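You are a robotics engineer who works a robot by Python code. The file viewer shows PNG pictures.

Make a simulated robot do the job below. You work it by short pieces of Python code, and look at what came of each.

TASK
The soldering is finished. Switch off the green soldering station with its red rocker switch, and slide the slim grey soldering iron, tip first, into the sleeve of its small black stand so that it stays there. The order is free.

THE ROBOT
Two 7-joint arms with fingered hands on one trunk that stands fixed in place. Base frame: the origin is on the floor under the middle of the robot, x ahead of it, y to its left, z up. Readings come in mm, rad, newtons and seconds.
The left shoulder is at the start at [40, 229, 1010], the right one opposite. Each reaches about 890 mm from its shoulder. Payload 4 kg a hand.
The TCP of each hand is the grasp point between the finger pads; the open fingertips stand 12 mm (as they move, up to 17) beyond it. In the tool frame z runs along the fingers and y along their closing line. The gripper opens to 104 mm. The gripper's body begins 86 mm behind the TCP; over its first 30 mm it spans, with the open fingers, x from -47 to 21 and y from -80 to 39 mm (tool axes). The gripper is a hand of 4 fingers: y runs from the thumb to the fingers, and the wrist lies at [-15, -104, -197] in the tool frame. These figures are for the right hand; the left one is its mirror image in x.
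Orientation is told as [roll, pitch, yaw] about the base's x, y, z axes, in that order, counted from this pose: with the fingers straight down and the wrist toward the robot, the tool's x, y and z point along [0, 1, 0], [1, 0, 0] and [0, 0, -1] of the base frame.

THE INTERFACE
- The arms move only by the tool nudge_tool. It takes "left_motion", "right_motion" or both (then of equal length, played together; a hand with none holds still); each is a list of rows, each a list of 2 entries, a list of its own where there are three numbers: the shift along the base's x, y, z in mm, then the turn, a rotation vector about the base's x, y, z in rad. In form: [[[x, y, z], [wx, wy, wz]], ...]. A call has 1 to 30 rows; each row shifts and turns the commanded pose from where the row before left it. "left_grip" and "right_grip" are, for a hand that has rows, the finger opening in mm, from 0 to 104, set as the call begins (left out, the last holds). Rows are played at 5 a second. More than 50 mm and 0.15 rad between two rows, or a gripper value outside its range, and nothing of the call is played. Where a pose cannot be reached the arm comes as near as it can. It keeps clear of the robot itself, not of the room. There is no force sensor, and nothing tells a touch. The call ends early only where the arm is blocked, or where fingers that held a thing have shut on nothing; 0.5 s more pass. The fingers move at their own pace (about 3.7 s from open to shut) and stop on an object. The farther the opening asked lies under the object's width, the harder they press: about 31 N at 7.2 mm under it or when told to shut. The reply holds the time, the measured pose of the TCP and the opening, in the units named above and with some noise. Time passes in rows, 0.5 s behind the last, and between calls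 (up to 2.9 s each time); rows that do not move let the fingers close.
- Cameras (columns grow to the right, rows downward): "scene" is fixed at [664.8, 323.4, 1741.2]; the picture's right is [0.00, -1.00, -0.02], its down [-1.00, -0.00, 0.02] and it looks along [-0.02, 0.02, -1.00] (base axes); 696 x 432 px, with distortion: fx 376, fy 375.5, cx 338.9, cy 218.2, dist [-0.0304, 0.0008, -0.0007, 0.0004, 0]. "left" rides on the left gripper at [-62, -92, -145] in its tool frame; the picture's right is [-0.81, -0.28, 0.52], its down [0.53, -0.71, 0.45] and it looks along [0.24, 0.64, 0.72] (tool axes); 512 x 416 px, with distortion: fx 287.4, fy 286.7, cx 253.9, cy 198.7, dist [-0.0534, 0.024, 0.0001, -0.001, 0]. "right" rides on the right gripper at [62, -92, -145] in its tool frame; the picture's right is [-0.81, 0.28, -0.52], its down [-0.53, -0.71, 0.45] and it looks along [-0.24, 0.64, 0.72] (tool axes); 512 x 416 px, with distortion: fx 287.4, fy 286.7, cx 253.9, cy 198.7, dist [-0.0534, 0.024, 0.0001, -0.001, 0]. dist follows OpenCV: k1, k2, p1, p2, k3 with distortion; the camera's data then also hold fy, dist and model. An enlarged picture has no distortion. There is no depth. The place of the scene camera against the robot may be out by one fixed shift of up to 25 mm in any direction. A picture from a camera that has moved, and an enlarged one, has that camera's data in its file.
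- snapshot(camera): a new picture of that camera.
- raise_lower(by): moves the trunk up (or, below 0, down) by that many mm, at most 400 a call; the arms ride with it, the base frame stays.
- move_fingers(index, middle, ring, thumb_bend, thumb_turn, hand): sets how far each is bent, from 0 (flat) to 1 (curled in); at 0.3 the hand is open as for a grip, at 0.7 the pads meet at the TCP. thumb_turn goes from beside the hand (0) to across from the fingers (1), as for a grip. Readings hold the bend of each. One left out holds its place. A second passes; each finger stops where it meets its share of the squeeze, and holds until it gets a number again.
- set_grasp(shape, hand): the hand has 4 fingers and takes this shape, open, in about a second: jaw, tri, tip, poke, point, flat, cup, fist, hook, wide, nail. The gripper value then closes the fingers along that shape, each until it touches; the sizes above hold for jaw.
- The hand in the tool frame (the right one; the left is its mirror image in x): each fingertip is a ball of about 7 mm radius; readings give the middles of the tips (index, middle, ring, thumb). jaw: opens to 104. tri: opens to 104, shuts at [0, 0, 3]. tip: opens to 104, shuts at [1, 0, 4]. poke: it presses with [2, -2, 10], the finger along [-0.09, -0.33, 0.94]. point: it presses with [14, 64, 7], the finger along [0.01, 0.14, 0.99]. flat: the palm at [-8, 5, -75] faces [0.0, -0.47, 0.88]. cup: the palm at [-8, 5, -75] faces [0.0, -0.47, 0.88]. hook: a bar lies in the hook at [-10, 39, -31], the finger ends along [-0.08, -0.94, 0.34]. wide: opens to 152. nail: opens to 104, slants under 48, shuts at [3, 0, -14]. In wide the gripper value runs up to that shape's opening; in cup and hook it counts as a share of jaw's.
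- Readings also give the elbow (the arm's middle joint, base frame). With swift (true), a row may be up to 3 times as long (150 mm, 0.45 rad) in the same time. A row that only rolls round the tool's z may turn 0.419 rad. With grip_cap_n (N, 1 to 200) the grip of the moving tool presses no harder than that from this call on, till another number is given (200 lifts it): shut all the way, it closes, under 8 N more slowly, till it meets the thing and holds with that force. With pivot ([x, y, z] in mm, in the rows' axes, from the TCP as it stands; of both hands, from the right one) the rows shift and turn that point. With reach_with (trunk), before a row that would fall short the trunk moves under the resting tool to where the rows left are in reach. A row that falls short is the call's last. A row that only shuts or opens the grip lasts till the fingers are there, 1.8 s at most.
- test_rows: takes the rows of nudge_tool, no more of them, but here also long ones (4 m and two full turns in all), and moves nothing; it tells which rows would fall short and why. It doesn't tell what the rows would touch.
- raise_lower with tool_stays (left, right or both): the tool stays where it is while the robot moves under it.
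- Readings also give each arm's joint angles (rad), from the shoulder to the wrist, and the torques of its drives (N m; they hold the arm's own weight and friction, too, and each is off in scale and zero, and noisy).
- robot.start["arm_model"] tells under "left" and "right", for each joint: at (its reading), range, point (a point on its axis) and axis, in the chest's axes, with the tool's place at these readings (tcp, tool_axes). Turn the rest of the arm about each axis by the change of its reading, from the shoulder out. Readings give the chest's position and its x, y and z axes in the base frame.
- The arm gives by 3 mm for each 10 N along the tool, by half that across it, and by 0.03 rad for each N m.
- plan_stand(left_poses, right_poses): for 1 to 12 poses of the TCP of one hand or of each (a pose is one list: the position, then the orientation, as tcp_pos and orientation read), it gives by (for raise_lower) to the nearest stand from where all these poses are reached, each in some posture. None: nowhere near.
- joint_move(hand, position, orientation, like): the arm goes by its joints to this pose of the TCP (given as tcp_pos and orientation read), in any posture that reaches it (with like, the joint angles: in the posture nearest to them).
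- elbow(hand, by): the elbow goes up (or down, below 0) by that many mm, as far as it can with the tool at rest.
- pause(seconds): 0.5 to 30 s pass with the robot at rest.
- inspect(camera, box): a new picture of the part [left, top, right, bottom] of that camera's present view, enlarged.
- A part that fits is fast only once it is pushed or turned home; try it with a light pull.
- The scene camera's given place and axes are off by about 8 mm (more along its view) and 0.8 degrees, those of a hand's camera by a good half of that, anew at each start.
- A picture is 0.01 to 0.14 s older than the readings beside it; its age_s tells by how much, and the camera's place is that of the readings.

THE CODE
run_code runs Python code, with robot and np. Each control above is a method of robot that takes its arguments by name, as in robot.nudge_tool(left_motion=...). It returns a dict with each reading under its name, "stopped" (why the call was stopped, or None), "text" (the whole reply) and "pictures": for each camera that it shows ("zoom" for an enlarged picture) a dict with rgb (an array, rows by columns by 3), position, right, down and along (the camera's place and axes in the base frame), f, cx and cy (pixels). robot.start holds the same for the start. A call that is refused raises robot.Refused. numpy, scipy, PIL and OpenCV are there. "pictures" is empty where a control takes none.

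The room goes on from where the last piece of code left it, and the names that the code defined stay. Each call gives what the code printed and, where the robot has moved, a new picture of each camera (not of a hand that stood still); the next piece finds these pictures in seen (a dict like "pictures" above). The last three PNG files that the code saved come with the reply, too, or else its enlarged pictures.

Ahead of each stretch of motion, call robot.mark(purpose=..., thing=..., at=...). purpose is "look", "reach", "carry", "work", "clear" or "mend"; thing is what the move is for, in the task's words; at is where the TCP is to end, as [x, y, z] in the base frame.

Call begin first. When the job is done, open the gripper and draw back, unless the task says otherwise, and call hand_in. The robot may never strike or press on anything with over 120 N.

Request:
begin()

```text
The code runs in /workdir/runs/start0.
clock: 0.0
left_tcp_pos: [435.3, 448.9, 1080.7]
left_orientation: [0.002, 0.002, -0.001]
left_gripper_width: 103.6
left_shape: jaw
left_bend: [0.3, 0.3, 0.3, 0.3, 0.97]
left_fingertips: [[-6.0, 57.9, 2.2], [12.1, 58.5, 4.2], [27.6, 59.9, 0.3], [-0.3, -58.7, 1.3]]
left_joint angles: [1.361, 1.206, -0.337, 1.822, 1.381, -2.019, 0.393]
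left_joint torques: [11.37, 3.15, 5.08, -0.6, -0.34, 0.61, 0.01]
left_elbow: [177.0, 546.7, 1009.6]
right_tcp_pos: [448.6, 61.8, 1070.8]
right_orientation: [0.0, -0.003, -0.001]
right_gripper_width: 103.6
right_shape: jaw
right_bend: [0.3, 0.3, 0.3, 0.3, 0.97]
right_fingertips: [[6.1, 58.6, 3.0], [-10.7, 58.5, 3.6], [-28.1, 58.0, 0.2], [0.5, -59.2, 1.8]]
right_joint angles: [1.895, 0.096, -1.098, 1.719, 1.271, -2.033, 1.471]
right_joint torques: [15.19, 3.05, 6.47, -2.05, -0.49, 0.02, 0.1]
right_elbow: [363.0, -234.6, 1133.5]
trunk travel left (down, up): [-214.0, 293.0]
chest position: [13.6, -0.9, 1009.2]
chest axes: [[0.9999, 0.0, -0.0135], [0.0, 1.0, 0.0], [0.0135, 0.0, 0.9999]]
at 0 s; pictures: scene, right, left
```

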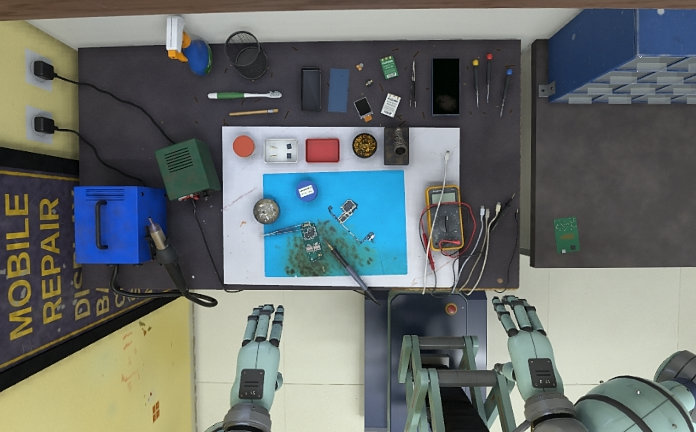

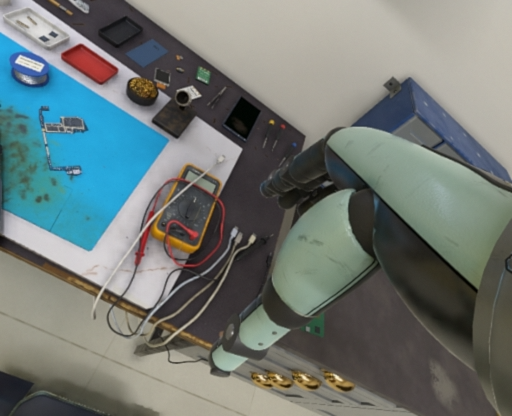

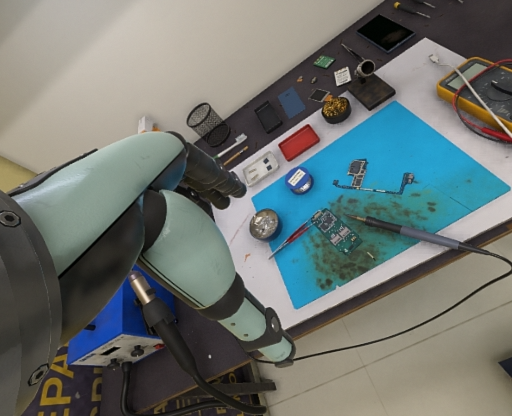

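```python
import json
print(robot.start.keys())
print(robot.start['arm_model'])
for k,v in robot.start['pictures'].items():
    print(k,{a:b for a,b in v.items() if a!='rgb'})
from PIL import Image
def insp(cam,box,name):
    r=robot.inspect(camera=cam,box=box)
    p=r['pictures']['zoom']
    Image.fromarray(p['rgb']).save(name+'.png')
    print(name,p['rgb'].shape,{a:b for a,b in p.items() if a!='rgb'})
    return p
z1=insp('scene',[140,120,250,220],'z1')
z2=insp('scene',[355,110,435,180],'z2')
z3=insp('scene',[305,225,405,315],'z3')
```

```text
dict_keys(['stopped', 'text', 'clock', 'left_tcp_pos', 'left_orientation', 'left_gripper_width', 'left_shape', 'left_bend', 'left_fingertips', 'left_joint angles', 'left_joint torques', 'left_elbow', 'right_tcp_pos', 'right_orientation', 'right_gripper_width', 'right_shape', 'right_bend', 'right_fingertips', 'right_joint angles', 'right_joint torques', 'right_elbow', 'trunk travel left (down, up)', 'chest position', 'chest axes', 'pictures', 'arm_model'])
{'left': {'at': [1.36205, 1.20567, -0.33598, 1.823, 1.37986, -2.01935, 0.3927], 'range': [[-1.15192, 2.96706], [-0.40143, 2.56563], [-2.56563, 2.56563], [0.03491, 2.51327], [-2.86234, 2.86234], [-2.00713, 2.00713], [-3.00197, 3.00197]], 'point': [[26.4, 157.9, 0.7], [26.4, 228.9, 0.7], [62.6, 325.4, -6.4], [161.8, 547.1, 3.2], [214.4, 538.6, 94.2], [296.5, 464.2, 277.9], [330.7, 464.3, 234.8]], 'axis': [[0.0, -1.0, 0.0], [0.194, 0.0, 0.981], [-0.3503, -0.9341, 0.0692], [0.8011, -0.3371, -0.4946], [-0.3825, 0.3471, -0.8562], [-0.2999, -0.9232, -0.2403], [-0.6216, -0.002, 0.7834]], 'slides': [False, False, False, False, False, False, False], 'tcp': [405.8, 449.7, 83.3], 'tool_axes': [[0.0001, 1.0, 0.0026], [0.9997, -0.0002, 0.025], [0.025, 0.0026, -0.9997]]}, 'right': {'at': [1.89525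, 0.09669, -1.09868, 1.7195, 1.27025, -2.03331, 1.47149], 'range': [[-1.15192, 2.96706], [-0.40143, 2.56563], [-2.56563, 2.56563], [0.03491, 2.51327], [-2.86234, 2.86234], [-2.00713, 2.00713], [-3.00197, 3.00197]], 'point': [[26.4, -158.0, 0.7], [26.4, -228.9, 0.7], [123.4, -238.9, 34.8], [347.8, -235.3, 128.3], [354.7, -144.2, 181.1], [310.1, 46.9, 267.7], [344.4, 46.8, 224.7]], 'axis': [[0.0, -1.0, 0.0], [0.3316, 0.0, -0.9434], [0.939, -0.0966, 0.33], [-0.3367, -0.4527, 0.8256], [-0.208, 0.8909, 0.4037], [0.7775, -0.0998, 0.6209], [0.624, -0.001, -0.7814]], 'slides': [False, False, False, False, False, False, False], 'tcp': [420.0, 61.7, 73.4], 'tool_axes': [[0.0011, 1.0, -0.0004], [0.9996, -0.0011, 0.028], [0.028, -0.0005, -0.9996]]}}
scene {'position': array([ 664.8,  323.4, 1741.2]), 'right': array([ 0.    , -0.9997, -0.0243]), 'down': array([-9.997e-01, -6.000e-04,  2.350e-02]), 'along': array([-0.0235,  0.0243, -0.9994]), 'f': 376.0, 'cx': 338.9, 'cy': 218.2, 'fy': 375.5, 'dist': array([-0.0304,  0.0008, -0.0007,  0.0004,  0.    ]), 'model': 'radial', 'age_s': 0.054}
right {'position': array([ 357.4,  123.9, 1216.4]), 'right': array([ 0.2748, -0.8103,  0.5177]), 'down': array([-0.7134, -0.5327, -0.4552]), 'along': array([ 0.6446, -0.2442, -0.7245]), 'f': 287.4, 'cx': 253.9, 'cy': 198.7, 'fy': 286.7, 'dist': array([-0.0534,  0.024 ,  0.0001, -0.001 ,  0.    ]), 'model': 'radial', 'age_s': 0.049}
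left {'position': array([ 343.1,  386.6, 1224.3]), 'right': array([-0.276 , -0.8085, -0.5198]), 'down': array([-0.7124,  0.5351, -0.4542]), 'along': array([ 0.6453,  0.2449, -0.7236]), 'f': 287.4, 'cx': 253.9, 'cy': 198.7, 'fy': 286.7, 'dist': array([-0.0534,  0.024 ,  0.0001, -0.001 ,  0.    ]), 'model': 'radial', 'age_s': 0.028}
z1 (434, 696, 3) {'position': array([ 664.8,  323.4, 1741.2]), 'right': array([ 0.    , -0.9997, -0.0243]), 'down': array([-9.997e-01, -6.000e-04,  2.350e-02]), 'along': array([-0.0235,  0.0243, -0.9994]), 'f': 1612.9, 'cx': 970.3, 'cy': 426.0, 'age_s': 0.054}
z2 (434, 696, 3) {'position': array([ 664.8,  323.4, 1741.2]), 'right': array([ 0.    , -0.9997, -0.0243]), 'down': array([-9.997e-01, -6.000e-04,  2.350e-02]), 'along': array([-0.0235,  0.0243, -0.9994]), 'f': 2314.5, 'cx': 1.6, 'cy': 669.4, 'age_s': 0.054}
z3 (434, 696, 3) {'position': array([ 664.8,  323.4, 1741.2]), 'right': array([ 0.    , -0.9997, -0.0243]), 'down': array([-9.997e-01, -6.000e-04,  2.350e-02]), 'along': array([-0.0235,  0.0243, -0.9994]), 'f': 1803.8, 'cx': 270.4, 'cy': -32.6, 'age_s': 0.054}
at 0 s; pictures: z1.png, z2.png, z3.png
```

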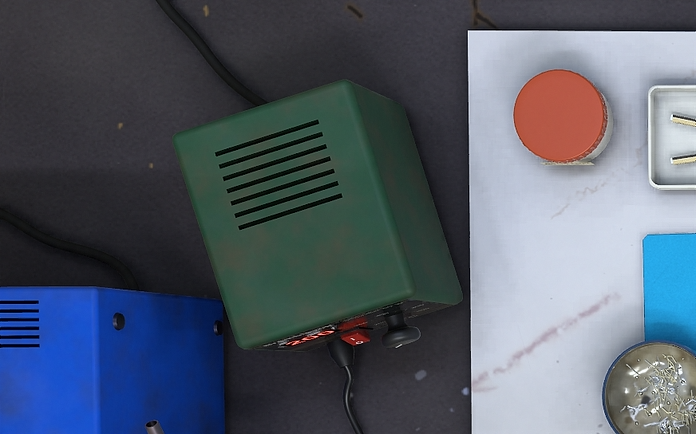

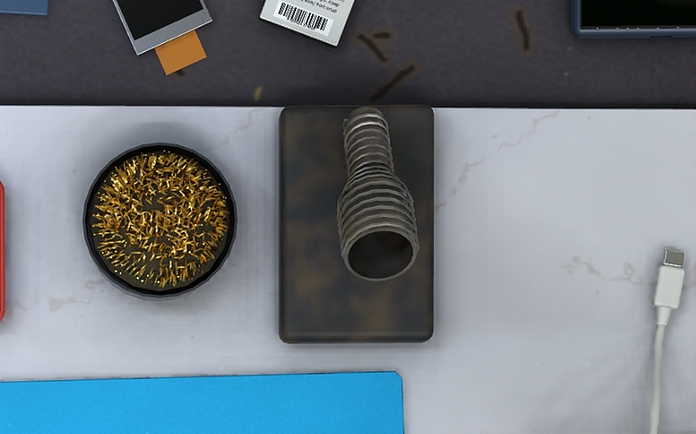

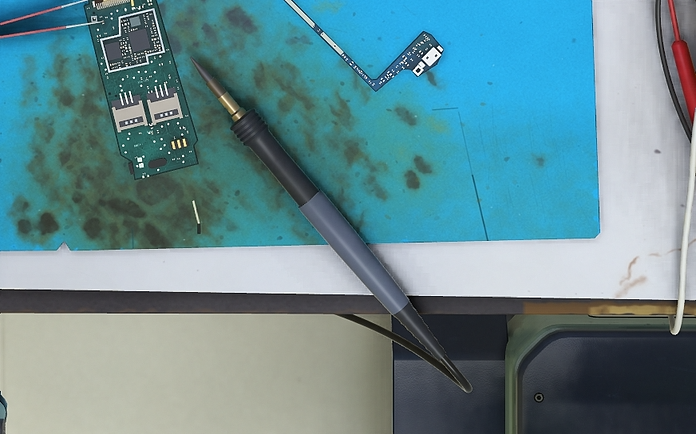

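```python
l1=insp('left',[330,45,410,120],'l1')
l2=insp('left',[340,180,512,300],'l2')
r1=insp('right',[135,70,220,145],'r1')
```

```text
l1 (416, 512, 3) {'position': array([ 343.1,  386.6, 1224.3]), 'right': array([-0.276 , -0.8085, -0.5198]), 'down': array([-0.7124,  0.5351, -0.4542]), 'along': array([ 0.6453,  0.2449, -0.7236]), 'f': 1523.1, 'cx': -372.3, 'cy': 837.4, 'age_s': 0.028}
l2 (416, 512, 3) {'position': array([ 343.1,  386.6, 1224.3]), 'right': array([-0.276 , -0.8085, -0.5198]), 'down': array([-0.7124,  0.5351, -0.4542]), 'along': array([ 0.6453,  0.2449, -0.7236]), 'f': 817.2, 'cx': -246.3, 'cy': 86.5, 'age_s': 0.028}
r1 (416, 512, 3) {'position': array([ 357.4,  123.9, 1216.4]), 'right': array([ 0.2748, -0.8103,  0.5177]), 'down': array([-0.7134, -0.5327, -0.4552]), 'along': array([ 0.6446, -0.2442, -0.7245]), 'f': 1548.8, 'cx': 672.9, 'cy': 706.6, 'age_s': 0.049}
at 0 s; pictures: l1.png, l2.png, r1.png
```

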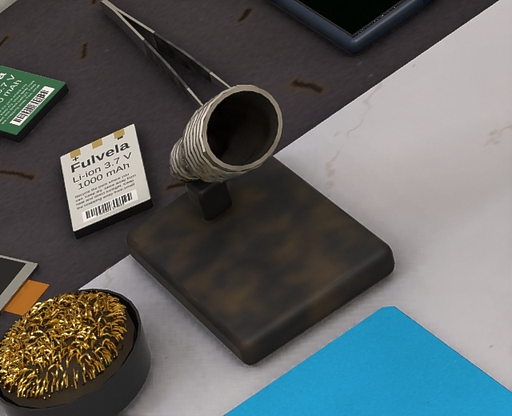

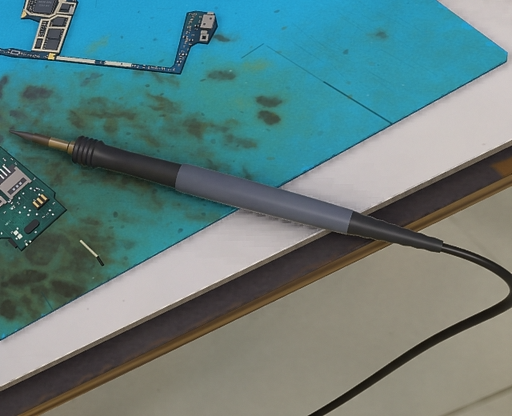

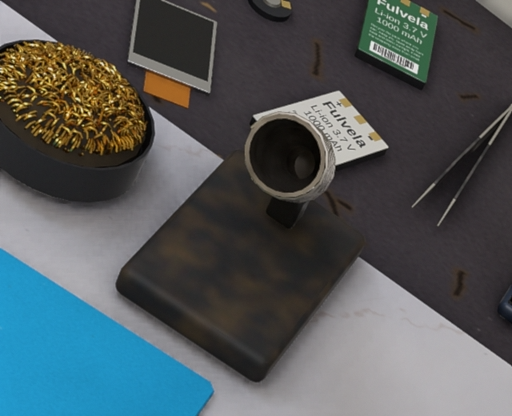

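```python
import cv2
from scipy.spatial.transform import Rotation as Rot
np.set_printoptions(precision=3,suppress=True)
def ray(p,uv):
    u,v=uv
    if 'dist' in p:
        K=np.array([[p['f'],0,p['cx']],[0,p.get('fy',p['f']),p['cy']],[0,0,1]])
        x,y=cv2.undistortPoints(np.array([[[u,v]]],float),K,np.array(p['dist']))[0,0]
    else:
        x=(u-p['cx'])/p['f'];y=(v-p['cy'])/p['f']
    d=x*np.array(p['right'])+y*np.array(p['down'])+np.array(p['along'])
    return np.array(p['position'],float),d/np.linalg.norm(d)
def tri(*obs):
    A=np.zeros((3,3));b=np.zeros(3);rs=[]
    for p,uv in obs:
        o,d=ray(p,uv);M=np.eye(3)-np.outer(d,d);A+=M;b+=M@o;rs.append((o,M))
    X=np.linalg.solve(A,b)
    return X,[round(float(np.linalg.norm(M@(X-o))),1) for o,M in rs]
def onz(p,uv,z):
    o,d=ray(p,uv);return o+d*(z-o[2])/d[2]
def proj(p,X):
    X=np.atleast_2d(np.array(X,float))-p['position']
    c=np.stack([X@p['right'],X@p['down'],X@p['along']],1)
    K=np.array([[p['f'],0,p['cx']],[0,p.get('fy',p['f']),p['cy']],[0,0,1]])
    return cv2.projectPoints(c,np.zeros(3),np.zeros(3),K,np.array(p.get('dist',np.zeros(5)),float))[0].reshape(-1,2)
print('mat corner',tri((z2,(401,373)),(l1,(389,306)),(r1,(213,388))), tri((l1,(389,306)),(r1,(213,388))))
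print('mouth',tri((z2,(381,255)),(l1,(241,128)),(r1,(285,156))),tri((l1,(241,128)),(r1,(285,156))))
print('tip',tri((z3,(193,60)),(l2,(10,131))))
print('grey1',tri((z3,(310,200)),(l2,(178,178))))
print('grey2',tri((z3,(401,308)),(l2,(350,223))))
print('end',tri((z3,(457,376)),(l2,(442,246))))
print('matcorner2',tri((z3,(599,237)),(l2,(508,60))))
r2=insp('right',[0,130,130,280],'r2')
z4=insp('scene',[160,180,220,215],'z4')
l3=insp('left',[0,100,512,416],'l3')
```

```text
mat corner (array([768.593, 185.305, 760.151]), [6.5, 6.3, 1.1]) (array([779.691, 187.019, 748.702]), [0.6, 0.6])
mouth (array([805.612, 204.333, 840.121]), [5.9, 6.1, 1.6]) (array([817.465, 206.199, 830.755]), [1.2, 1.2])
tip (array([593.325, 392.147, 784.911]), [4.3, 4.3])
grey1 (array([519.799, 331.863, 784.303]), [6.4, 6.4])
grey2 (array([462.974, 283.752, 781.835]), [7.1, 7.1])
end (array([432.811, 260.283, 795.285]), [13.0, 13.0])
matcorner2 (array([500.145, 176.936, 763.213]), [8.8, 8.8])
r2 (416, 512, 3) {'position': array([ 357.4,  123.9, 1216.4]), 'right': array([ 0.275, -0.81 ,  0.518]), 'down': array([-0.713, -0.533, -0.455]), 'along': array([ 0.645, -0.244, -0.725]), 'f': 773.9, 'cx': 747.3, 'cy': 190.5, 'age_s': 0.049}
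z4 (434, 696, 3) {'position': array([ 664.8,  323.4, 1741.2]), 'right': array([ 0.   , -1.   , -0.024]), 'down': array([-1.   , -0.001,  0.024]), 'along': array([-0.024,  0.024, -0.999]), 'f': 4288.4, 'cx': 2056.6, 'cy': 454.5, 'age_s': 0.054}
l3 (416, 512, 3) {'position': array([ 343.1,  386.6, 1224.3]), 'right': array([-0.276, -0.808, -0.52 ]), 'down': array([-0.712,  0.535, -0.454]), 'along': array([ 0.645,  0.245, -0.724]), 'f': 279.0, 'cx': 253.0, 'cy': 197.0, 'age_s': 0.028}
at 0 s; pictures: r2.png, z4.png, l3.png
```

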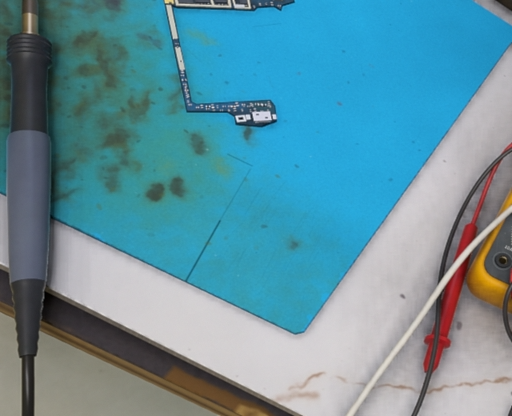

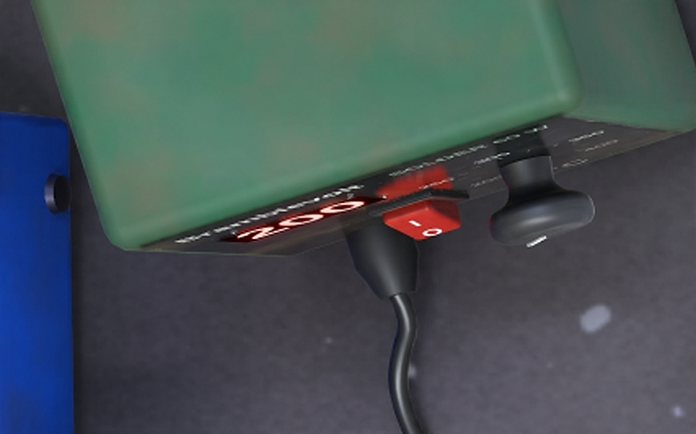

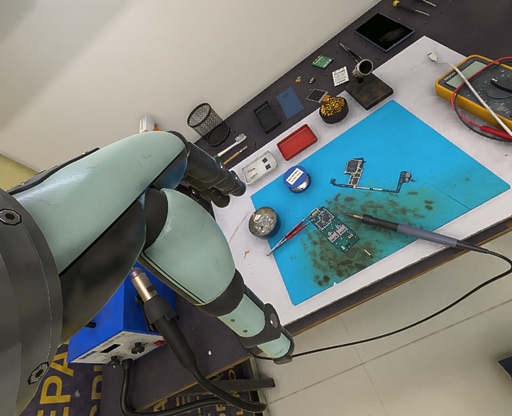

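```python
import time
def grab(cam,n=3,region=None,F=None):
    W,H=(696,432) if cam=='scene' else (512,416)
    x0,y0,x1,y1=region or (0,0,W,H)
    w,h=W/n,H/n
    nx=int(np.ceil((x1-x0)/w*1.08));ny=int(np.ceil((y1-y0)/h*1.08))
    tiles=[]
    for cx in np.linspace(x0,x1-w,nx):
        for cy in np.linspace(y0,y1-h,ny):
            r=robot.inspect(camera=cam,box=[int(cx),int(cy),int(cx+w),int(cy+h)])
            tiles.append(r['pictures']['zoom'])
    f0=376 if cam=='scene' else 287.4
    F=f0*n;WW=int(W*n*1.1);HH=int(H*n*1.1)
    out=np.zeros((HH,WW,3),np.uint8)
    for t in tiles:
        s=F/t['f'];M=np.array([[s,0,WW/2-s*t['cx']],[0,s,HH/2-s*t['cy']]])
        im=cv2.warpAffine(t['rgb'],M,(WW,HH),flags=cv2.INTER_CUBIC)
        m=cv2.warpAffine(np.ones(t['rgb'].shape[:2],np.uint8)*255,M,(WW,HH))
        m=cv2.erode(m,np.ones((5,5),np.uint8))>250
        out[m]=im[m]
    p={k:np.mean([t[k] for t in tiles],0) for k in('position','right','down','along')}
    U,_,Vt=np.linalg.svd(np.stack([p['right'],p['down'],p['along']],1));Rm=U@Vt
    p.update(right=Rm[:,0],down=Rm[:,1],along=Rm[:,2],rgb=out,f=F,cx=WW/2,cy=HH/2,cam=cam)
    p['sd']=np.std([t['position'] for t in tiles],0)
    return p
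t=time.time()
V={}
V['s0']=grab('scene',3,(60,20,540,320));V['l0']=grab('left');V['r0']=grab('right')
print(time.time()-t,[v['sd'] for v in V.values()])
for k,v in V.items(): Image.fromarray(v['rgb']).save(k+'.png')
```

```text
22.57761526107788 [array([0., 0., 0.]), array([0., 0., 0.]), array([0., 0., 0.])]
at 0 s; pictures: l0.png, r0.png
```

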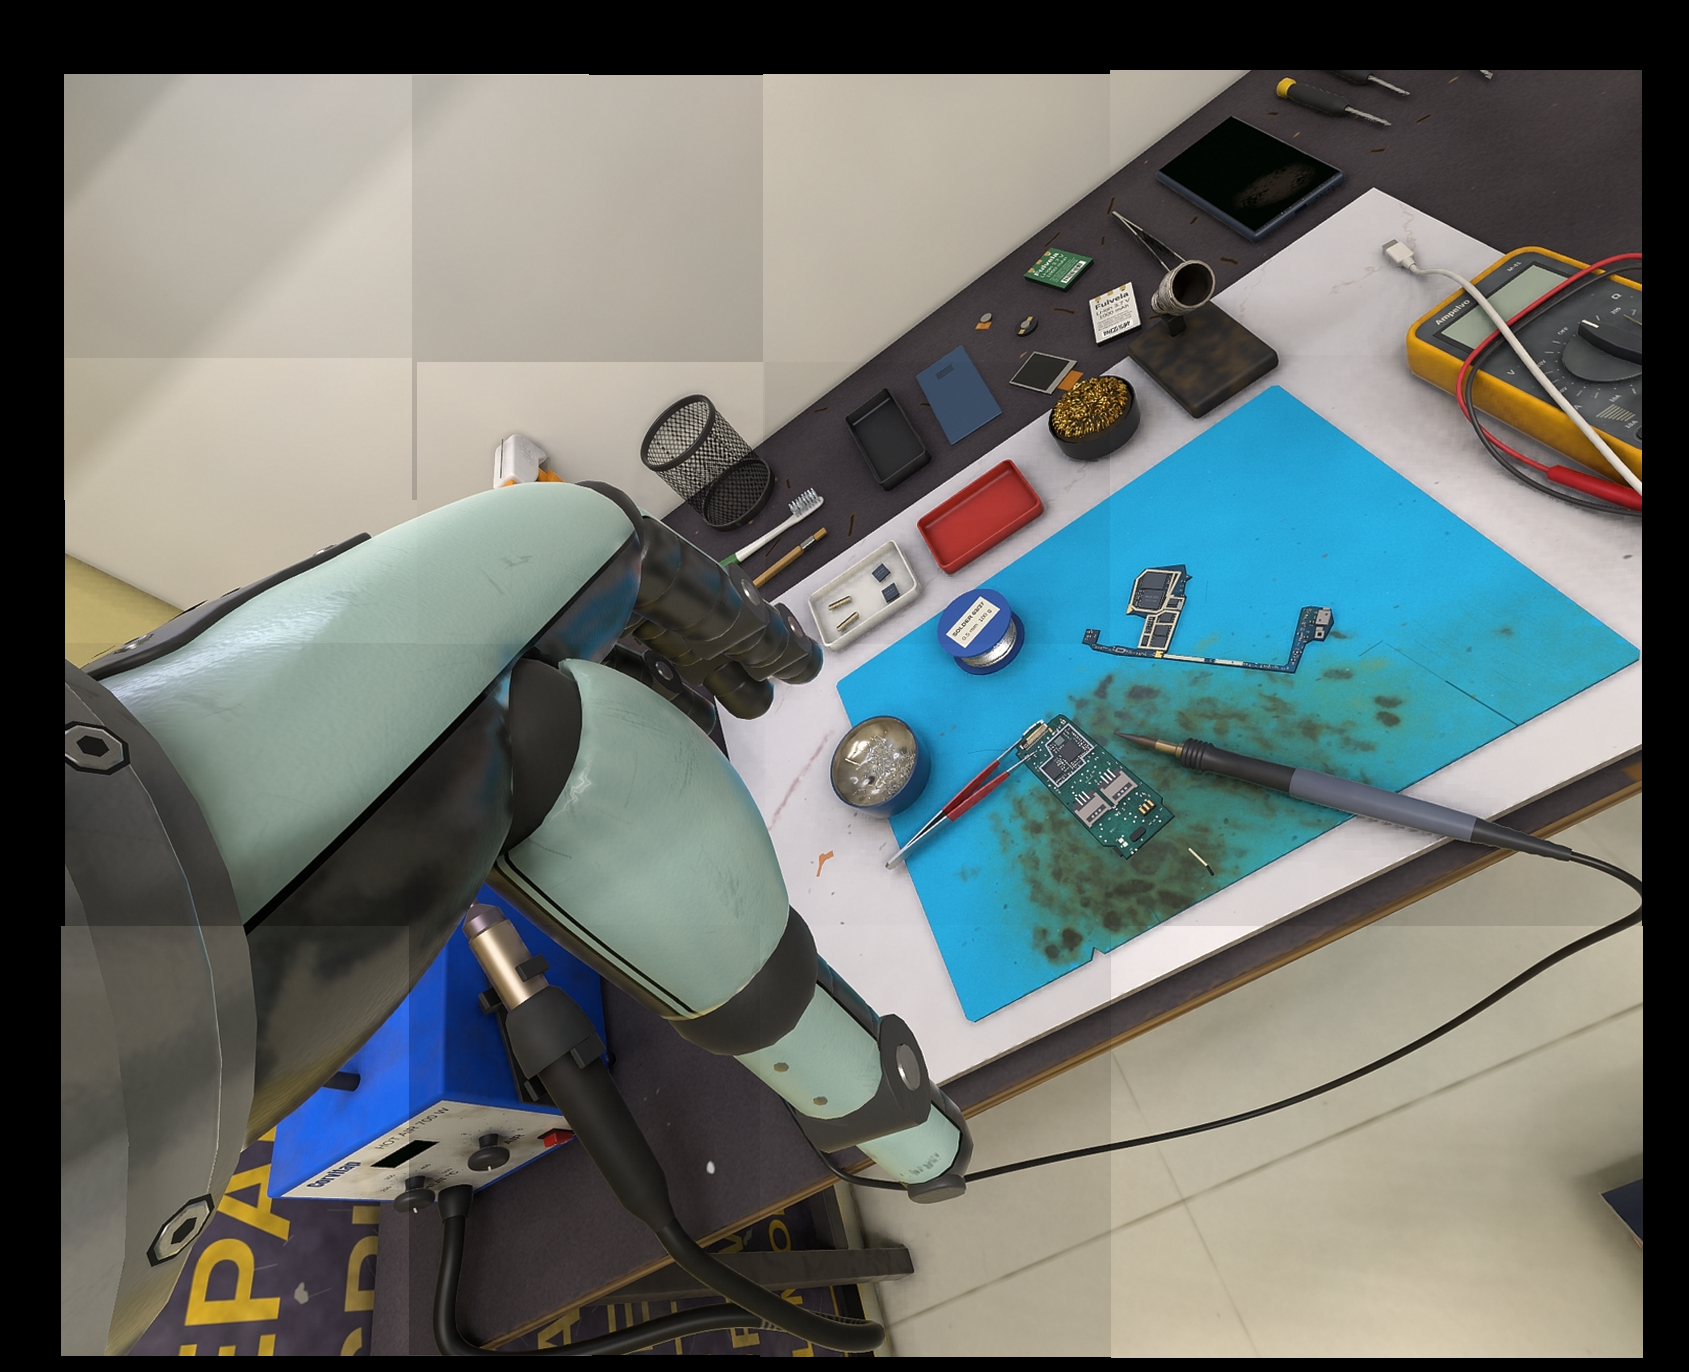

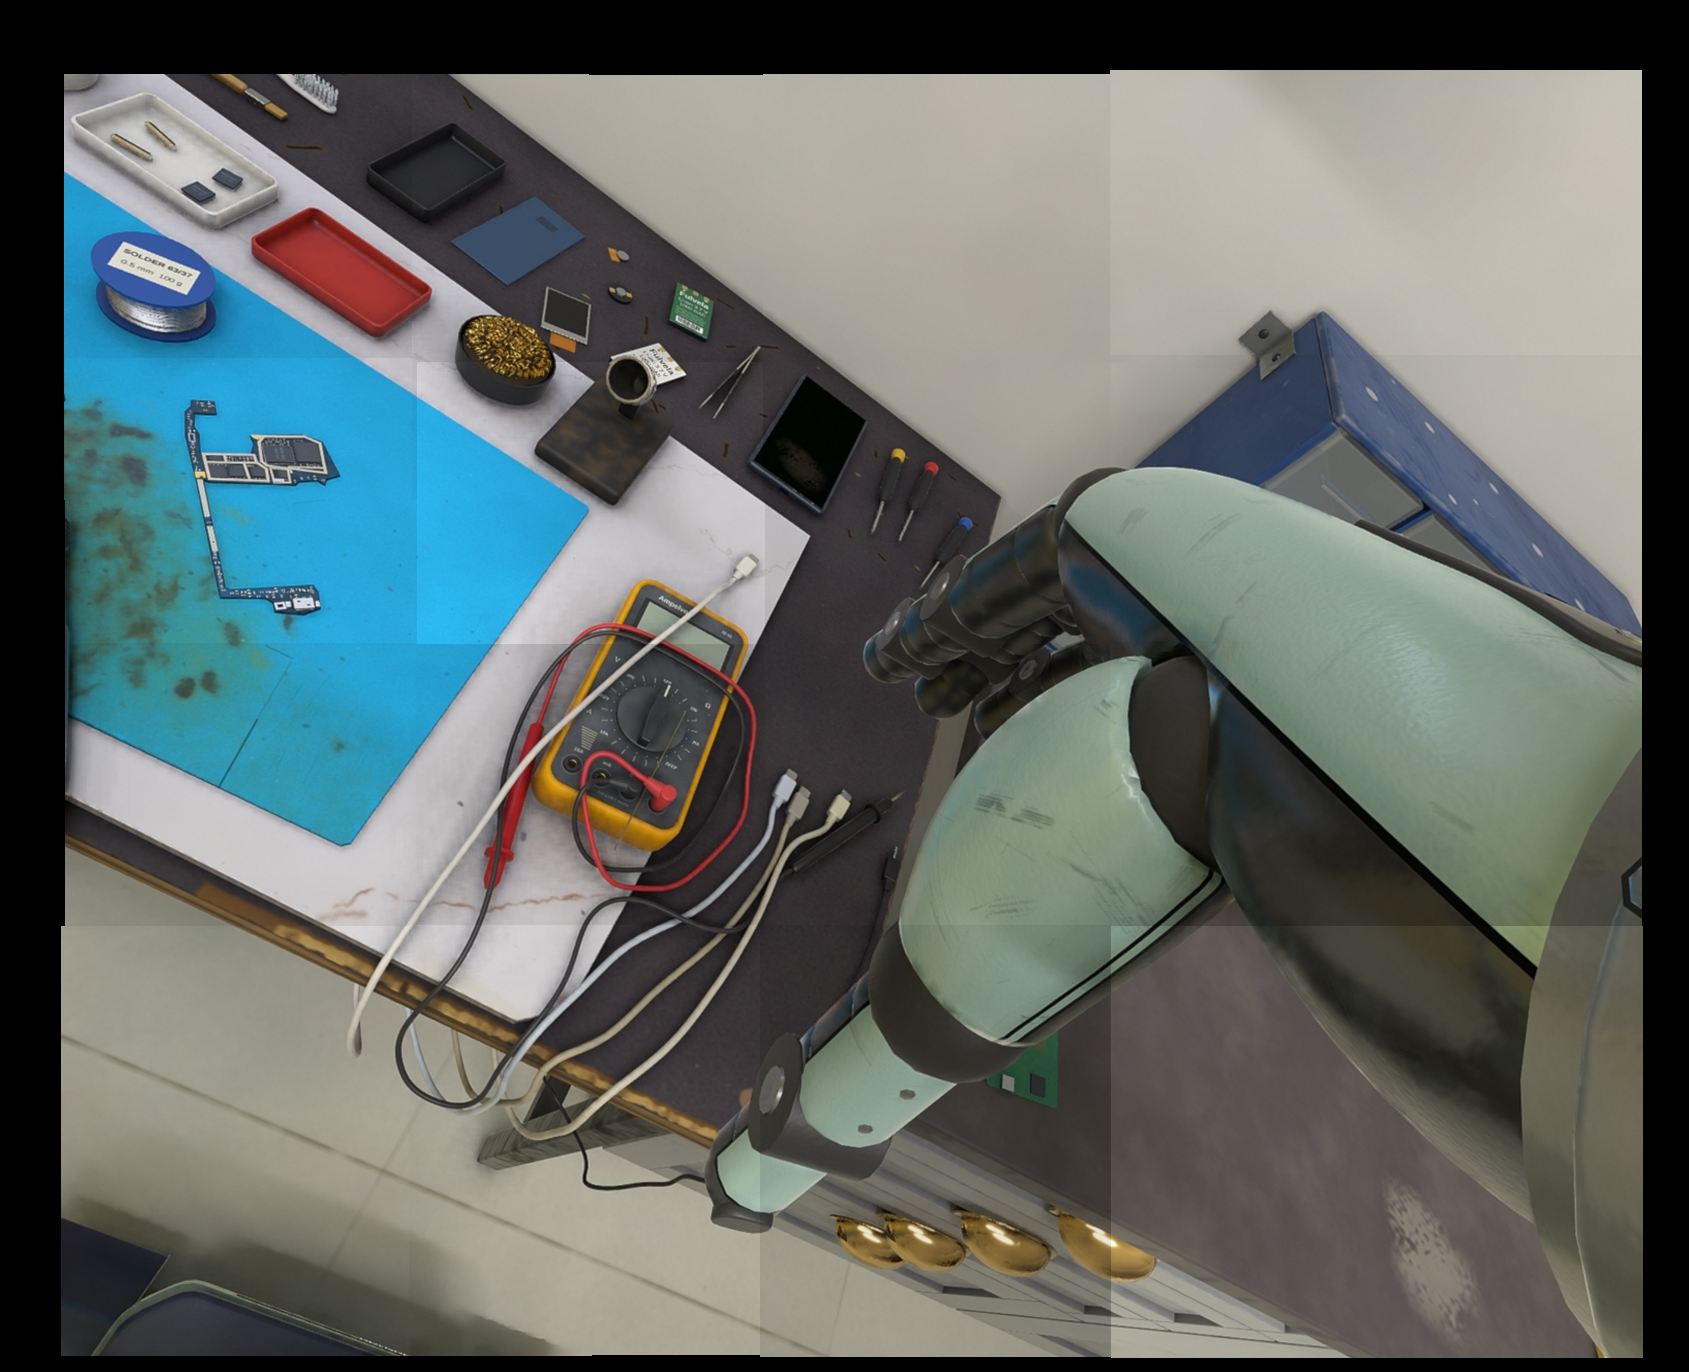

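```python
from scipy.optimize import least_squares
sift=cv2.SIFT_create(6000,contrastThreshold=0.02)
RES=0.6;X1=1050;Y1=900;OH=int(650/RES);OW=int(1050/RES)
def ortho(p,z=750):
    pts=np.float32([[0,0],[OW,0],[OW,OH],[0,OH]])
    Rm=np.stack([p['right'],p['down'],p['along']])
    K=np.array([[p['f'],0,p['cx']],[0,p['f'],p['cy']],[0,0,1]])
    A=np.array([[0,-RES,X1],[-RES,0,Y1],[0,0,z]],float);A[:,2]-=p['position']
    Hm=K@Rm@A
    im=cv2.warpPerspective(cv2.GaussianBlur(p['rgb'],(0,0),0.6),Hm,(OW,OH),flags=cv2.INTER_LINEAR|cv2.WARP_INVERSE_MAP)
    return im,Hm
FE={}
def feats(k):
    im,Hm=ortho(V[k]);kp,de=sift.detectAndCompute(cv2.cvtColor(im,cv2.COLOR_RGB2GRAY),None)
    o=np.array([q.pt for q in kp]);uv=cv2.perspectiveTransform(o[None],Hm)[0]
    FE[k]=(o,uv,de)
MT={}
def nrm(p,uv): return (np.array(uv,float)-[p['cx'],p['cy']])/p['f']
def match(a,b):
    for k in(a,b):
        if k not in FE: feats(k)
    m=cv2.BFMatcher().knnMatch(FE[a][2],FE[b][2],k=2)
    m=np.array([(x.queryIdx,x.trainIdx) for x,y in m if x.distance<0.75*y.distance])
    d=FE[a][0][m[:,0]]-FE[b][0][m[:,1]]
    m=m[np.linalg.norm(d,axis=1)<90]
    if len(m)<10: print(a,b,'few');return
    Hh,inl=cv2.findHomography(FE[a][0][m[:,0]],FE[b][0][m[:,1]],cv2.RANSAC,5)
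    m=m[inl[:,0]>0]
    if len(m)<10: print(a,b,'few');return
    MT[a,b]=(FE[a][1][m[:,0]],FE[b][1][m[:,1]]);print(a,b,len(m))
for a,b in [('s0','l0'),('s0','r0'),('l0','r0')]: match(a,b)
CAMS=['scene','left','right']
def corr(p,m,e=np.zeros(6)):
    Rm=np.stack([p['right'],p['down'],p['along']],1)
    R2=Rot.from_rotvec(e[3:]).as_matrix()@Rm@Rot.from_rotvec(m[3:]).as_matrix()
    q=dict(p);q.update(position=p['position']+Rm@m[:3]+e[:3],right=R2[:,0],down=R2[:,1],along=R2[:,2]);return q
def rays(p,uv):
    n=nrm(p,uv);d=n[:,:1]*p['right']+n[:,1:]*p['down']+p['along'];return d/np.linalg.norm(d,axis=1)[:,None]
def pair(pa,pb,ua,ub):
    da=rays(pa,ua);db=rays(pb,ub);w=pb['position']-pa['position']
    n=np.cross(da,db);nn=np.linalg.norm(n,axis=1)
    ta=np.sum(np.cross(w,db)*n,1)/nn**2;tb=np.sum(np.cross(w,da)*n,1)/nn**2
    return (pa['position']+da*ta[:,None]+pb['position']+db*tb[:,None])/2,(n@w)/nn,nn
EXTRA=[]
def BA(verbose=True):
    global C,MOUNT,ZM
    keys=list(V)
    def cams(x): return {k:corr(V[k],x[6*CAMS.index(V[k]['cam']):][:6],x[19+6*i:][:6]) for i,k in enumerate(keys)}
    onmat={}
    for (a,b),(ua,ub) in MT.items():
        k,u=(b,ub) if a[0]=='s' else (a,ua)
        d=rays(V[k],u);P=V[k]['position']+d*((750-V[k]['position'][2])/d[:,2])[:,None]
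        onmat[a,b]=(P[:,0]>510)&(P[:,0]<770)&(P[:,1]>190)&(P[:,1]<550)
    def f(x):
        c=cams(x);r=[]
        for (a,b),(ua,ub) in MT.items():
            P,e,nn=pair(c[a],c[b],ua,ub);r.append(e/0.5)
            r.append(((P[:,2]-x[18])*nn)[onmat[a,b]]/1.0)
        r=np.concatenate(r);r=np.sign(r)*np.sqrt(np.log1p(r*r))
        pr=[x[0:3]/15,x[3:6]/0.012,x[6:9]/3.5,x[9:12]/0.006,x[12:15]/3.5,x[15:18]/0.006]
        for i,k in enumerate(keys):
            e=x[19+6*i:][:6];pr+=[e[:3]/0.6,e[3:]/0.002]
        for g in EXTRA: pr.append(g(c))
        return np.concatenate([r]+pr)
    x0=np.zeros(19+6*len(keys));x0[18]=750
    if 'XB' in globals(): x0[:len(XB)]=XB[:len(x0)]
    s=least_squares(f,x0,x_scale='jac')
    globals()['XB']=s.x
    C=cams(s.x);MOUNT={c:s.x[6*i:6*i+6] for i,c in enumerate(CAMS)};ZM=s.x[18]
    sd=np.sqrt(np.diag(np.linalg.inv(s.jac.T@s.jac)))
    if verbose:
        for i,c in enumerate(CAMS): print(c,MOUNT[c],sd[6*i:6*i+6])
        print('zmat',ZM,sd[18])
        for (a,b),(ua,ub) in MT.items():
            P,e,nn=pair(C[a],C[b],ua,ub);print(a,b,len(e),'med err',np.median(abs(e)).round(2),'z',np.percentile(P[onmat[a,b],2],[10,50,90]) if onmat[a,b].any() else '')
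BA()
def cv(p,k):
    q=dict(p);q.update({a:C[k][a] for a in('position','right','down','along')});return q
print('mouth',tri((cv(z2,'s0'),(381,255)),(cv(l1,'l0'),(241,128)),(cv(r1,'r0'),(285,156))))
print('tip',tri((cv(z3,'s0'),(193,60)),(cv(l2,'l0'),(10,131))))
print('grey1',tri((cv(z3,'s0'),(310,200)),(cv(l2,'l0'),(178,178)),(cv(r2,'r0'),(29,137))))
print('grey2',tri((cv(z3,'s0'),(401,308)),(cv(l2,'l0'),(350,223)),(cv(r2,'r0'),(28,284))))
print('end',tri((cv(l2,'l0'),(442,246)),(cv(r2,'r0'),(28,356))))
Image.fromarray(V['s0']['rgb'][100:1050,260:1750]).save('a.png')
```

```text
s0 l0 299
s0 r0 186
l0 r0 194
scene [  1.013 -10.106  35.191  -0.018  -0.002   0.004] [3.557 5.71  7.891 0.003 0.003 0.004]
left [ 2.48  -3.31  -6.048 -0.007  0.009 -0.002] [2.859 2.79  2.535 0.003 0.003 0.003]
right [-5.169 -2.825  1.753 -0.007 -0.003 -0.001] [2.861 2.768 2.605 0.003 0.003 0.003]
zmat 775.5200950552223 7.622257186175164
s0 l0 299 med err 0.08 z [774.414 775.477 777.13 ]
s0 r0 186 med err 0.11 z [774.298 775.439 776.512]
l0 r0 194 med err 0.12 z [774.372 775.25  776.74 ]
mouth (array([789.473, 206.153, 848.11 ]), [0.3, 0.4, 0.2])
tip (array([587.595, 387.815, 785.278]), [0.6, 0.6])
grey1 (array([515.594, 328.345, 783.383]), [1.0, 1.2, 0.6])
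grey2 (array([459.02 , 281.079, 781.97 ]), [0.5, 0.5, 0.2])
end (array([433.942, 259.795, 781.805]), [0.1, 0.1])
at 0 s; pictures: a.png
```

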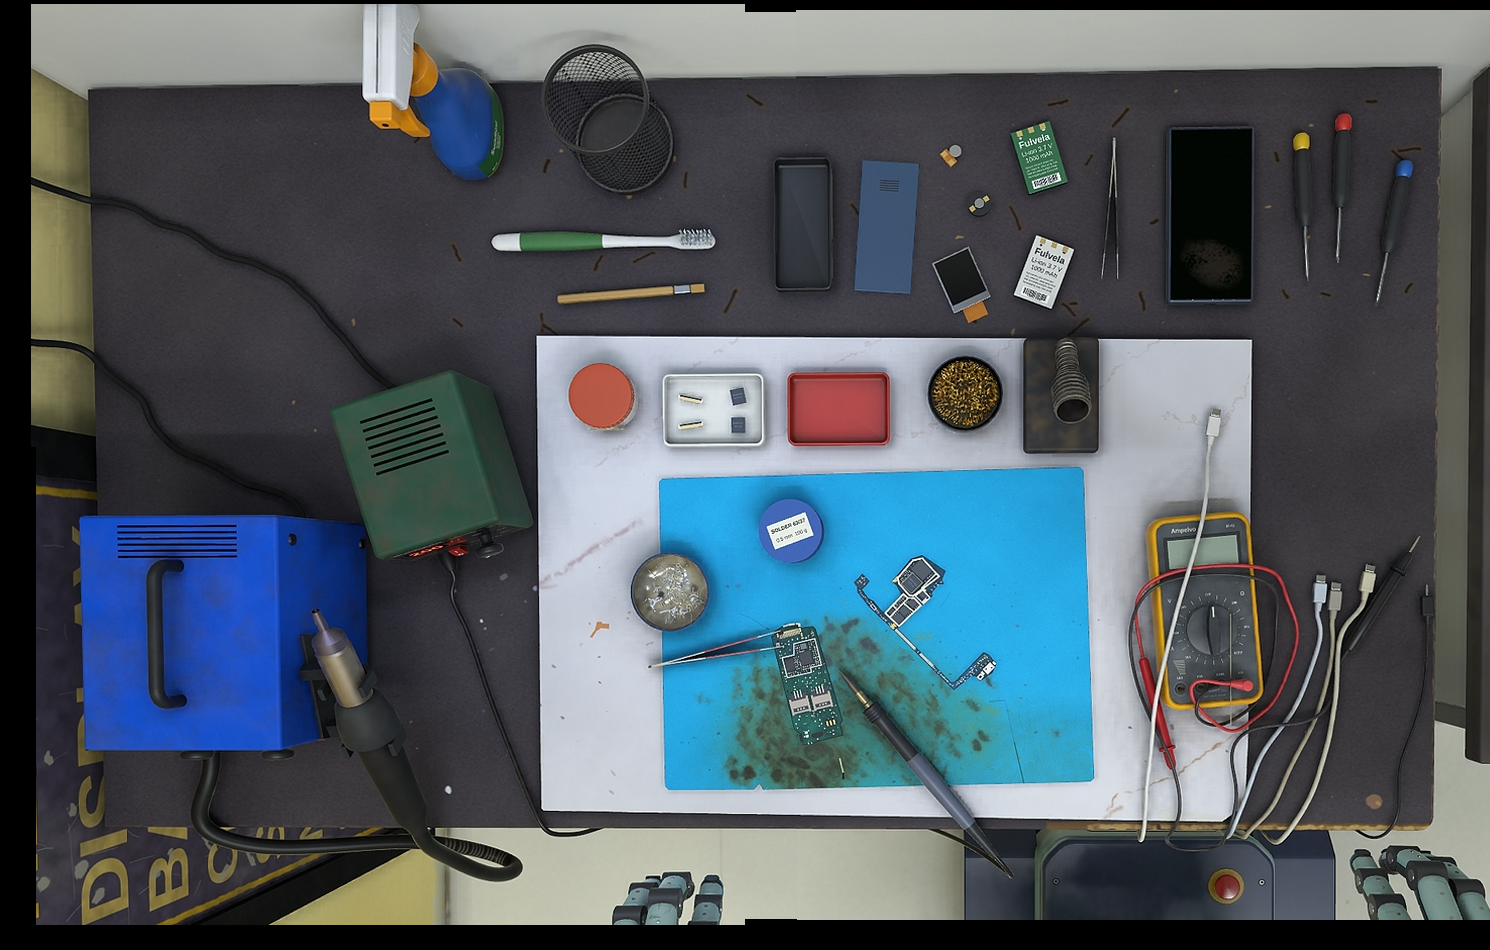

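```python
def BA(verbose=True):
    global C,MOUNT,ZM
    keys=list(V)
    def cams(x): return {k:corr(V[k],x[6*CAMS.index(V[k]['cam']):][:6],x[19+6*i:][:6]) for i,k in enumerate(keys)}
    onmat={}
    for (a,b),(ua,ub) in MT.items():
        k,u=(b,ub) if a[0]=='s' else (a,ua)
        d=rays(V[k],u);P=V[k]['position']+d*((755-V[k]['position'][2])/d[:,2])[:,None]
        onmat[a,b]=(P[:,0]>510)&(P[:,0]<760)&(P[:,1]>190)&(P[:,1]<550)
    def f(x):
        c=cams(x);r=[]
        for (a,b),(ua,ub) in MT.items():
            P,e,nn=pair(c[a],c[b],ua,ub)
            sg=np.hypot(np.linalg.norm(P-c[a]['position'],axis=1)/c[a]['f'],np.linalg.norm(P-c[b]['position'],axis=1)/c[b]['f'])
            r.append(e/(0.6*sg))
            r.append(((P[:,2]-x[18])*nn/(1.5*sg))[onmat[a,b]])
        r=np.concatenate(r);r=np.sign(r)*np.sqrt(np.log1p(r*r))
        pr=[x[0:3]/15,x[3:6]/0.012,x[6:9]/3.5,x[9:12]/0.006,x[12:15]/3.5,x[15:18]/0.006]
        for i,k in enumerate(keys):
            e=x[19+6*i:][:6];pr+=[e[:3]/0.6,e[3:]/0.002]
        for g in EXTRA: pr.append(g(c))
        return np.concatenate([r]+pr)
    x0=np.zeros(19+6*len(keys));x0[18]=755
    if 'XB' in globals(): x0[:len(XB)]=XB[:len(x0)]
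    s=least_squares(f,x0,x_scale='jac')
    globals()['XB']=s.x
    C=cams(s.x);MOUNT={c:s.x[6*i:6*i+6] for i,c in enumerate(CAMS)};ZM=s.x[18]
    sd=np.sqrt(np.diag(np.linalg.inv(s.jac.T@s.jac)))
    if verbose:
        for i,c in enumerate(CAMS): print(c,MOUNT[c],sd[6*i:6*i+6])
        print('zmat',ZM,sd[18])
        for (a,b),(ua,ub) in MT.items():
            P,e,nn=pair(C[a],C[b],ua,ub);print(a,b,len(e),'med err',np.median(abs(e)).round(2),'z',np.percentile(P[onmat[a,b],2],[10,50,90]) if onmat[a,b].any() else '')
BA()
def rep():
    print('mouth',tri((cv(z2,'s0'),(381,255)),(cv(l1,'l0'),(241,128)),(cv(r1,'r0'),(285,156))))
    print('tip',tri((cv(z3,'s0'),(193,60)),(cv(l2,'l0'),(10,131))))
    print('grey1',tri((cv(z3,'s0'),(310,200)),(cv(l2,'l0'),(178,178)),(cv(r2,'r0'),(29,137))))
    print('grey2',tri((cv(z3,'s0'),(401,308)),(cv(l2,'l0'),(350,223)),(cv(r2,'r0'),(28,284))))
    print('end',tri((cv(l2,'l0'),(442,246)),(cv(r2,'r0'),(28,356))))
rep()
R0=np.array([[0,1,0],[1,0,0],[0,0,-1.]]).T
def Rof(o): return Rot.from_euler('xyz',o).as_matrix()@R0
def oof(R): return Rot.from_matrix(R@R0.T).as_euler('xyz')
S=robot.start
ims=[]
for h,box in(('left',[235,295,305,335]),('right',[480,285,550,325])):
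    p=robot.inspect(camera='scene',box=box)['pictures']['zoom'];globals()['zf'+h]=p
    T=np.array(S[h+'_tcp_pos'])+np.array(S[h+'_fingertips'])@Rof(S[h+'_orientation']).T
    im=p['rgb'].copy()
    for u in proj(cv(p,'s0'),T): cv2.circle(im,tuple(int(a) for a in u),int(7*p['f']/660),(255,0,0),1)
    print(proj(cv(p,'s0'),T))
    ims.append(im)
Image.fromarray(np.vstack(ims)).save('a.png')
c1=cv(z1,'s0');c4=cv(z4,'s0')
B=onz(c1,(462,303),ZM-5);print('front right bottom',B, 'front left bottom',onz(c4,(290,255),ZM-5))
for z in (840,850,860,870,880): print(z,onz(c1,(413,295),z),onz(c1,(240,349),z),onz(c1,(347,79),z))
for z in (770,780,790,800,810): print(z,'O',onz(c4,(432,232),z),'knob',onz(c4,(540,230),z))
```

```text
scene [ -2.109 -20.367  14.161  -0.015  -0.002   0.004] [3.839 5.964 8.104 0.004 0.003 0.004]
left [-1.116 -0.062 -5.096 -0.005  0.007 -0.002] [2.876 2.804 2.545 0.003 0.003 0.004]
right [-1.503  0.147  3.666 -0.006 -0.002 -0.   ] [2.879 2.782 2.616 0.003 0.003 0.004]
zmat 756.5542331991486 7.781625160885907
s0 l0 299 med err 0.09 z [755.427 756.359 758.301]
s0 r0 186 med err 0.12 z [755.26  756.549 757.652]
l0 r0 194 med err 0.13 z [755.336 756.298 757.902]
mouth (array([808.669, 204.15 , 832.67 ]), [0.3, 0.5, 0.2])
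tip (array([598.413, 393.569, 766.785]), [0.6, 0.6])
grey1 (array([523.372, 331.581, 764.611]), [1.1, 1.2, 0.6])
grey2 (array([464.41 , 282.325, 762.98 ]), [0.5, 0.5, 0.2])
end (array([438.235, 260.144, 762.838]), [0.1, 0.1])
[[472.561 196.601]
 [373.347 189.585]
 [281.807 187.737]
 [445.364 844.546]]
[[154.066 203.855]
 [246.771 203.89 ]
 [352.656 212.189]
 [178.462 847.872]]
front right bottom [722.973 660.875 751.554] front left bottom [694.218 757.538 751.554]
840 [724.069 657.778 840.   ] [694.614 755.392 840.   ] [843.05  692.441 840.   ]
850 [723.627 654.035 850.   ] [694.504 750.548 850.   ] [841.266 688.307 850.   ]
860 [723.185 650.291 860.   ] [694.394 745.703 860.   ] [839.481 684.172 860.   ]
870 [722.743 646.548 870.   ] [694.284 740.858 870.   ] [837.697 680.038 870.   ]
880 [722.3   642.804 880.   ] [694.174 736.014 880.   ] [835.913 675.903 880.   ]
770 O [699.079 716.939 770.   ] knob [699.423 692.382 770.   ]
780 O [698.93  712.851 780.   ] knob [699.271 688.55  780.   ]
790 O [698.781 708.763 790.   ] knob [699.118 684.719 790.   ]
800 O [698.633 704.675 800.   ] knob [698.966 680.887 800.   ]
810 O [698.484 700.587 810.   ] knob [698.814 677.056 810.   ]
at 0 s; pictures: a.png
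```

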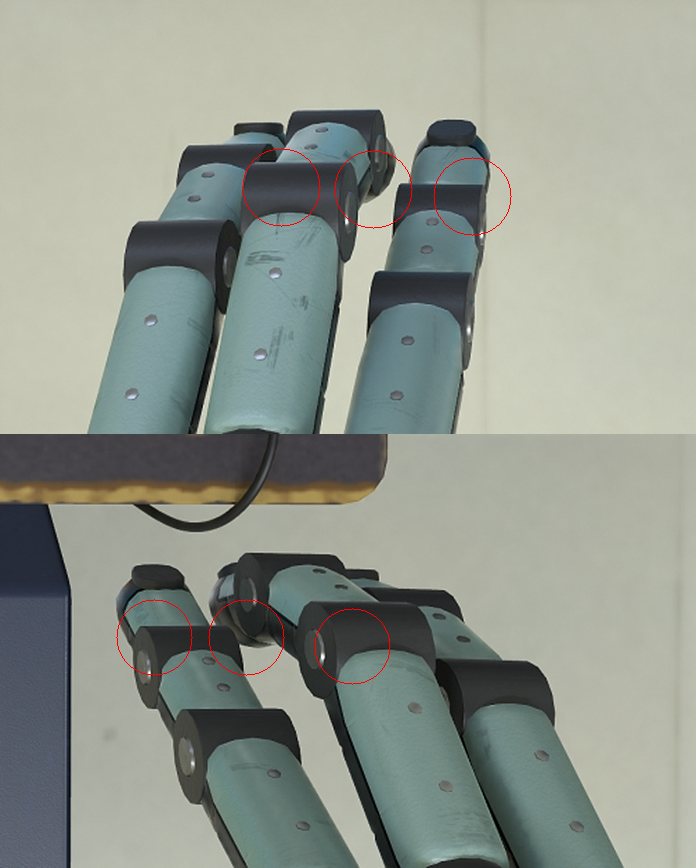

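```python
def tips(r,h): return np.array(r[h+'_tcp_pos'])+np.array(r[h+'_fingertips'])@Rof(r[h+'_orientation']).T
def known(k,p,uv,X,sg):
    def g(c):
        q=dict(p);q.update({a:c[k][a] for a in('position','right','down','along')})
        o,d=ray(q,uv);return np.cross(X-o,d)/sg
    return g
TL=tips(S,'left');TR=tips(S,'right')
print(proj(C['l0'],TL),proj(C['r0'],TR))
EXTRA[:]=[known('s0',zfleft,(452,157),TL[0],1.3),known('s0',zfright,(154,168),TR[0],1.3),
 known('l0',V['l0'],(795,657),TL[0],1.5),known('l0',V['l0'],(930,1160),TL[3],2),known('r0',V['r0'],(890,657),TR[0],1.5),known('r0',V['r0'],(748,1188),TR[3],2)]
BA();rep()
print([g(C) for g in EXTRA])
c1=cv(z1,'s0');c4=cv(z4,'s0')
print('front right bottom',onz(c1,(462,303),ZM-5), 'front left bottom',onz(c4,(290,255),ZM-5))
for z in (830,840,850): print(z,onz(c1,(413,295),z),onz(c1,(240,349),z),onz(c1,(347,79),z))
for z in (770,780,790): print(z,'O',onz(c4,(432,232),z),'knob',onz(c4,(540,230),z))
s0=C['s0'];off=np.array([260,100])
print('gun tip',tri((s0,off+(316,613)),(C['l0'],(470,897))))
print('gun end',tri((s0,off+(425,845)),(C['l0'],(668,1225))))
print('hose far',tri((s0,off+(517,868)),(C['l0'],(875,1335))))
print('blue corner',tri((s0,off+(280,750)),(C['l0'],(445,1098))))
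print('tin',tri((s0,off+(669,592)),(C['l0'],(877,762))))
print('spool',tri((s0,off+(790,531)),(C['l0'],(975,623))))
```

```text
[[ 799.062  640.189]
 [ 747.788  679.626]
 [ 692.191  700.165]
 [ 935.959 1121.038]] [[ 892.303  641.792]
 [ 943.735  679.345]
 [1004.694  711.14 ]
 [ 746.341 1156.8  ]]
scene [  0.463 -10.704  23.242  -0.012  -0.002   0.003] [2.27  2.647 2.399 0.004 0.003 0.003]
left [ 0.13  -4.626 -7.932 -0.005  0.007 -0.002] [1.155 1.135 1.275 0.003 0.003 0.003]
right [-1.368 -3.559  0.576 -0.005 -0.002 -0.001] [1.127 1.159 1.252 0.003 0.003 0.003]
zmat 772.4513717766855 2.4274790418693075
s0 l0 299 med err 0.09 z [771.384 772.213 774.167]
s0 r0 186 med err 0.13 z [771.187 772.471 773.554]
l0 r0 194 med err 0.13 z [771.261 772.184 773.749]
mouth (array([797.826, 204.814, 846.734]), [0.4, 0.6, 0.3])
tip (array([592.984, 389.258, 782.463]), [0.6, 0.6])
grey1 (array([519.933, 328.84 , 780.3  ]), [1.0, 1.2, 0.6])
grey2 (array([462.531, 280.841, 778.672]), [0.4, 0.5, 0.1])
end (array([437.017, 259.225, 778.601]), [0.1, 0.1])
[array([-0.513, -0.991, -0.039]), array([ 0.82 , -0.519, -0.008]), array([-0.073, -0.247, -0.17 ]), array([0.276, 1.402, 0.676]), array([ 0.133, -0.026,  0.142]), array([-0.505,  1.086, -0.573])]
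front right bottom [714.255 649.853 767.451] front left bottom [686.186 744.008 767.451]
830 [716.216 655.702 830.   ] [686.677 753.382 830.   ] [835.38  690.581 830.   ]
840 [715.751 651.959 840.   ] [686.545 748.539 840.   ] [833.573 686.445 840.   ]
850 [715.286 648.217 850.   ] [686.413 743.696 850.   ] [831.766 682.31  850.   ]
770 O [691.161 710.762 770.   ] knob [691.514 686.436 770.   ]
780 O [690.991 706.676 780.   ] knob [691.339 682.607 780.   ]
790 O [690.82  702.589 790.   ] knob [691.165 678.777 790.   ]
gun tip (array([646.458, 760.307, 909.921]), [0.2, 0.2])
gun end (array([454.56, 724.06, 815.4 ]), [1.8, 1.8])
hose far (array([389.677, 711.703, 646.629]), [0.3, 0.3])
blue corner (array([544.082, 797.78 , 894.905]), [0.3, 0.3])
tin (array([658.902, 528.128, 788.904]), [1.2, 1.2])
spool (array([708.506, 427.599, 794.059]), [0.4, 0.4])
at 0 s; pictures: none, as the robot has not moved
```

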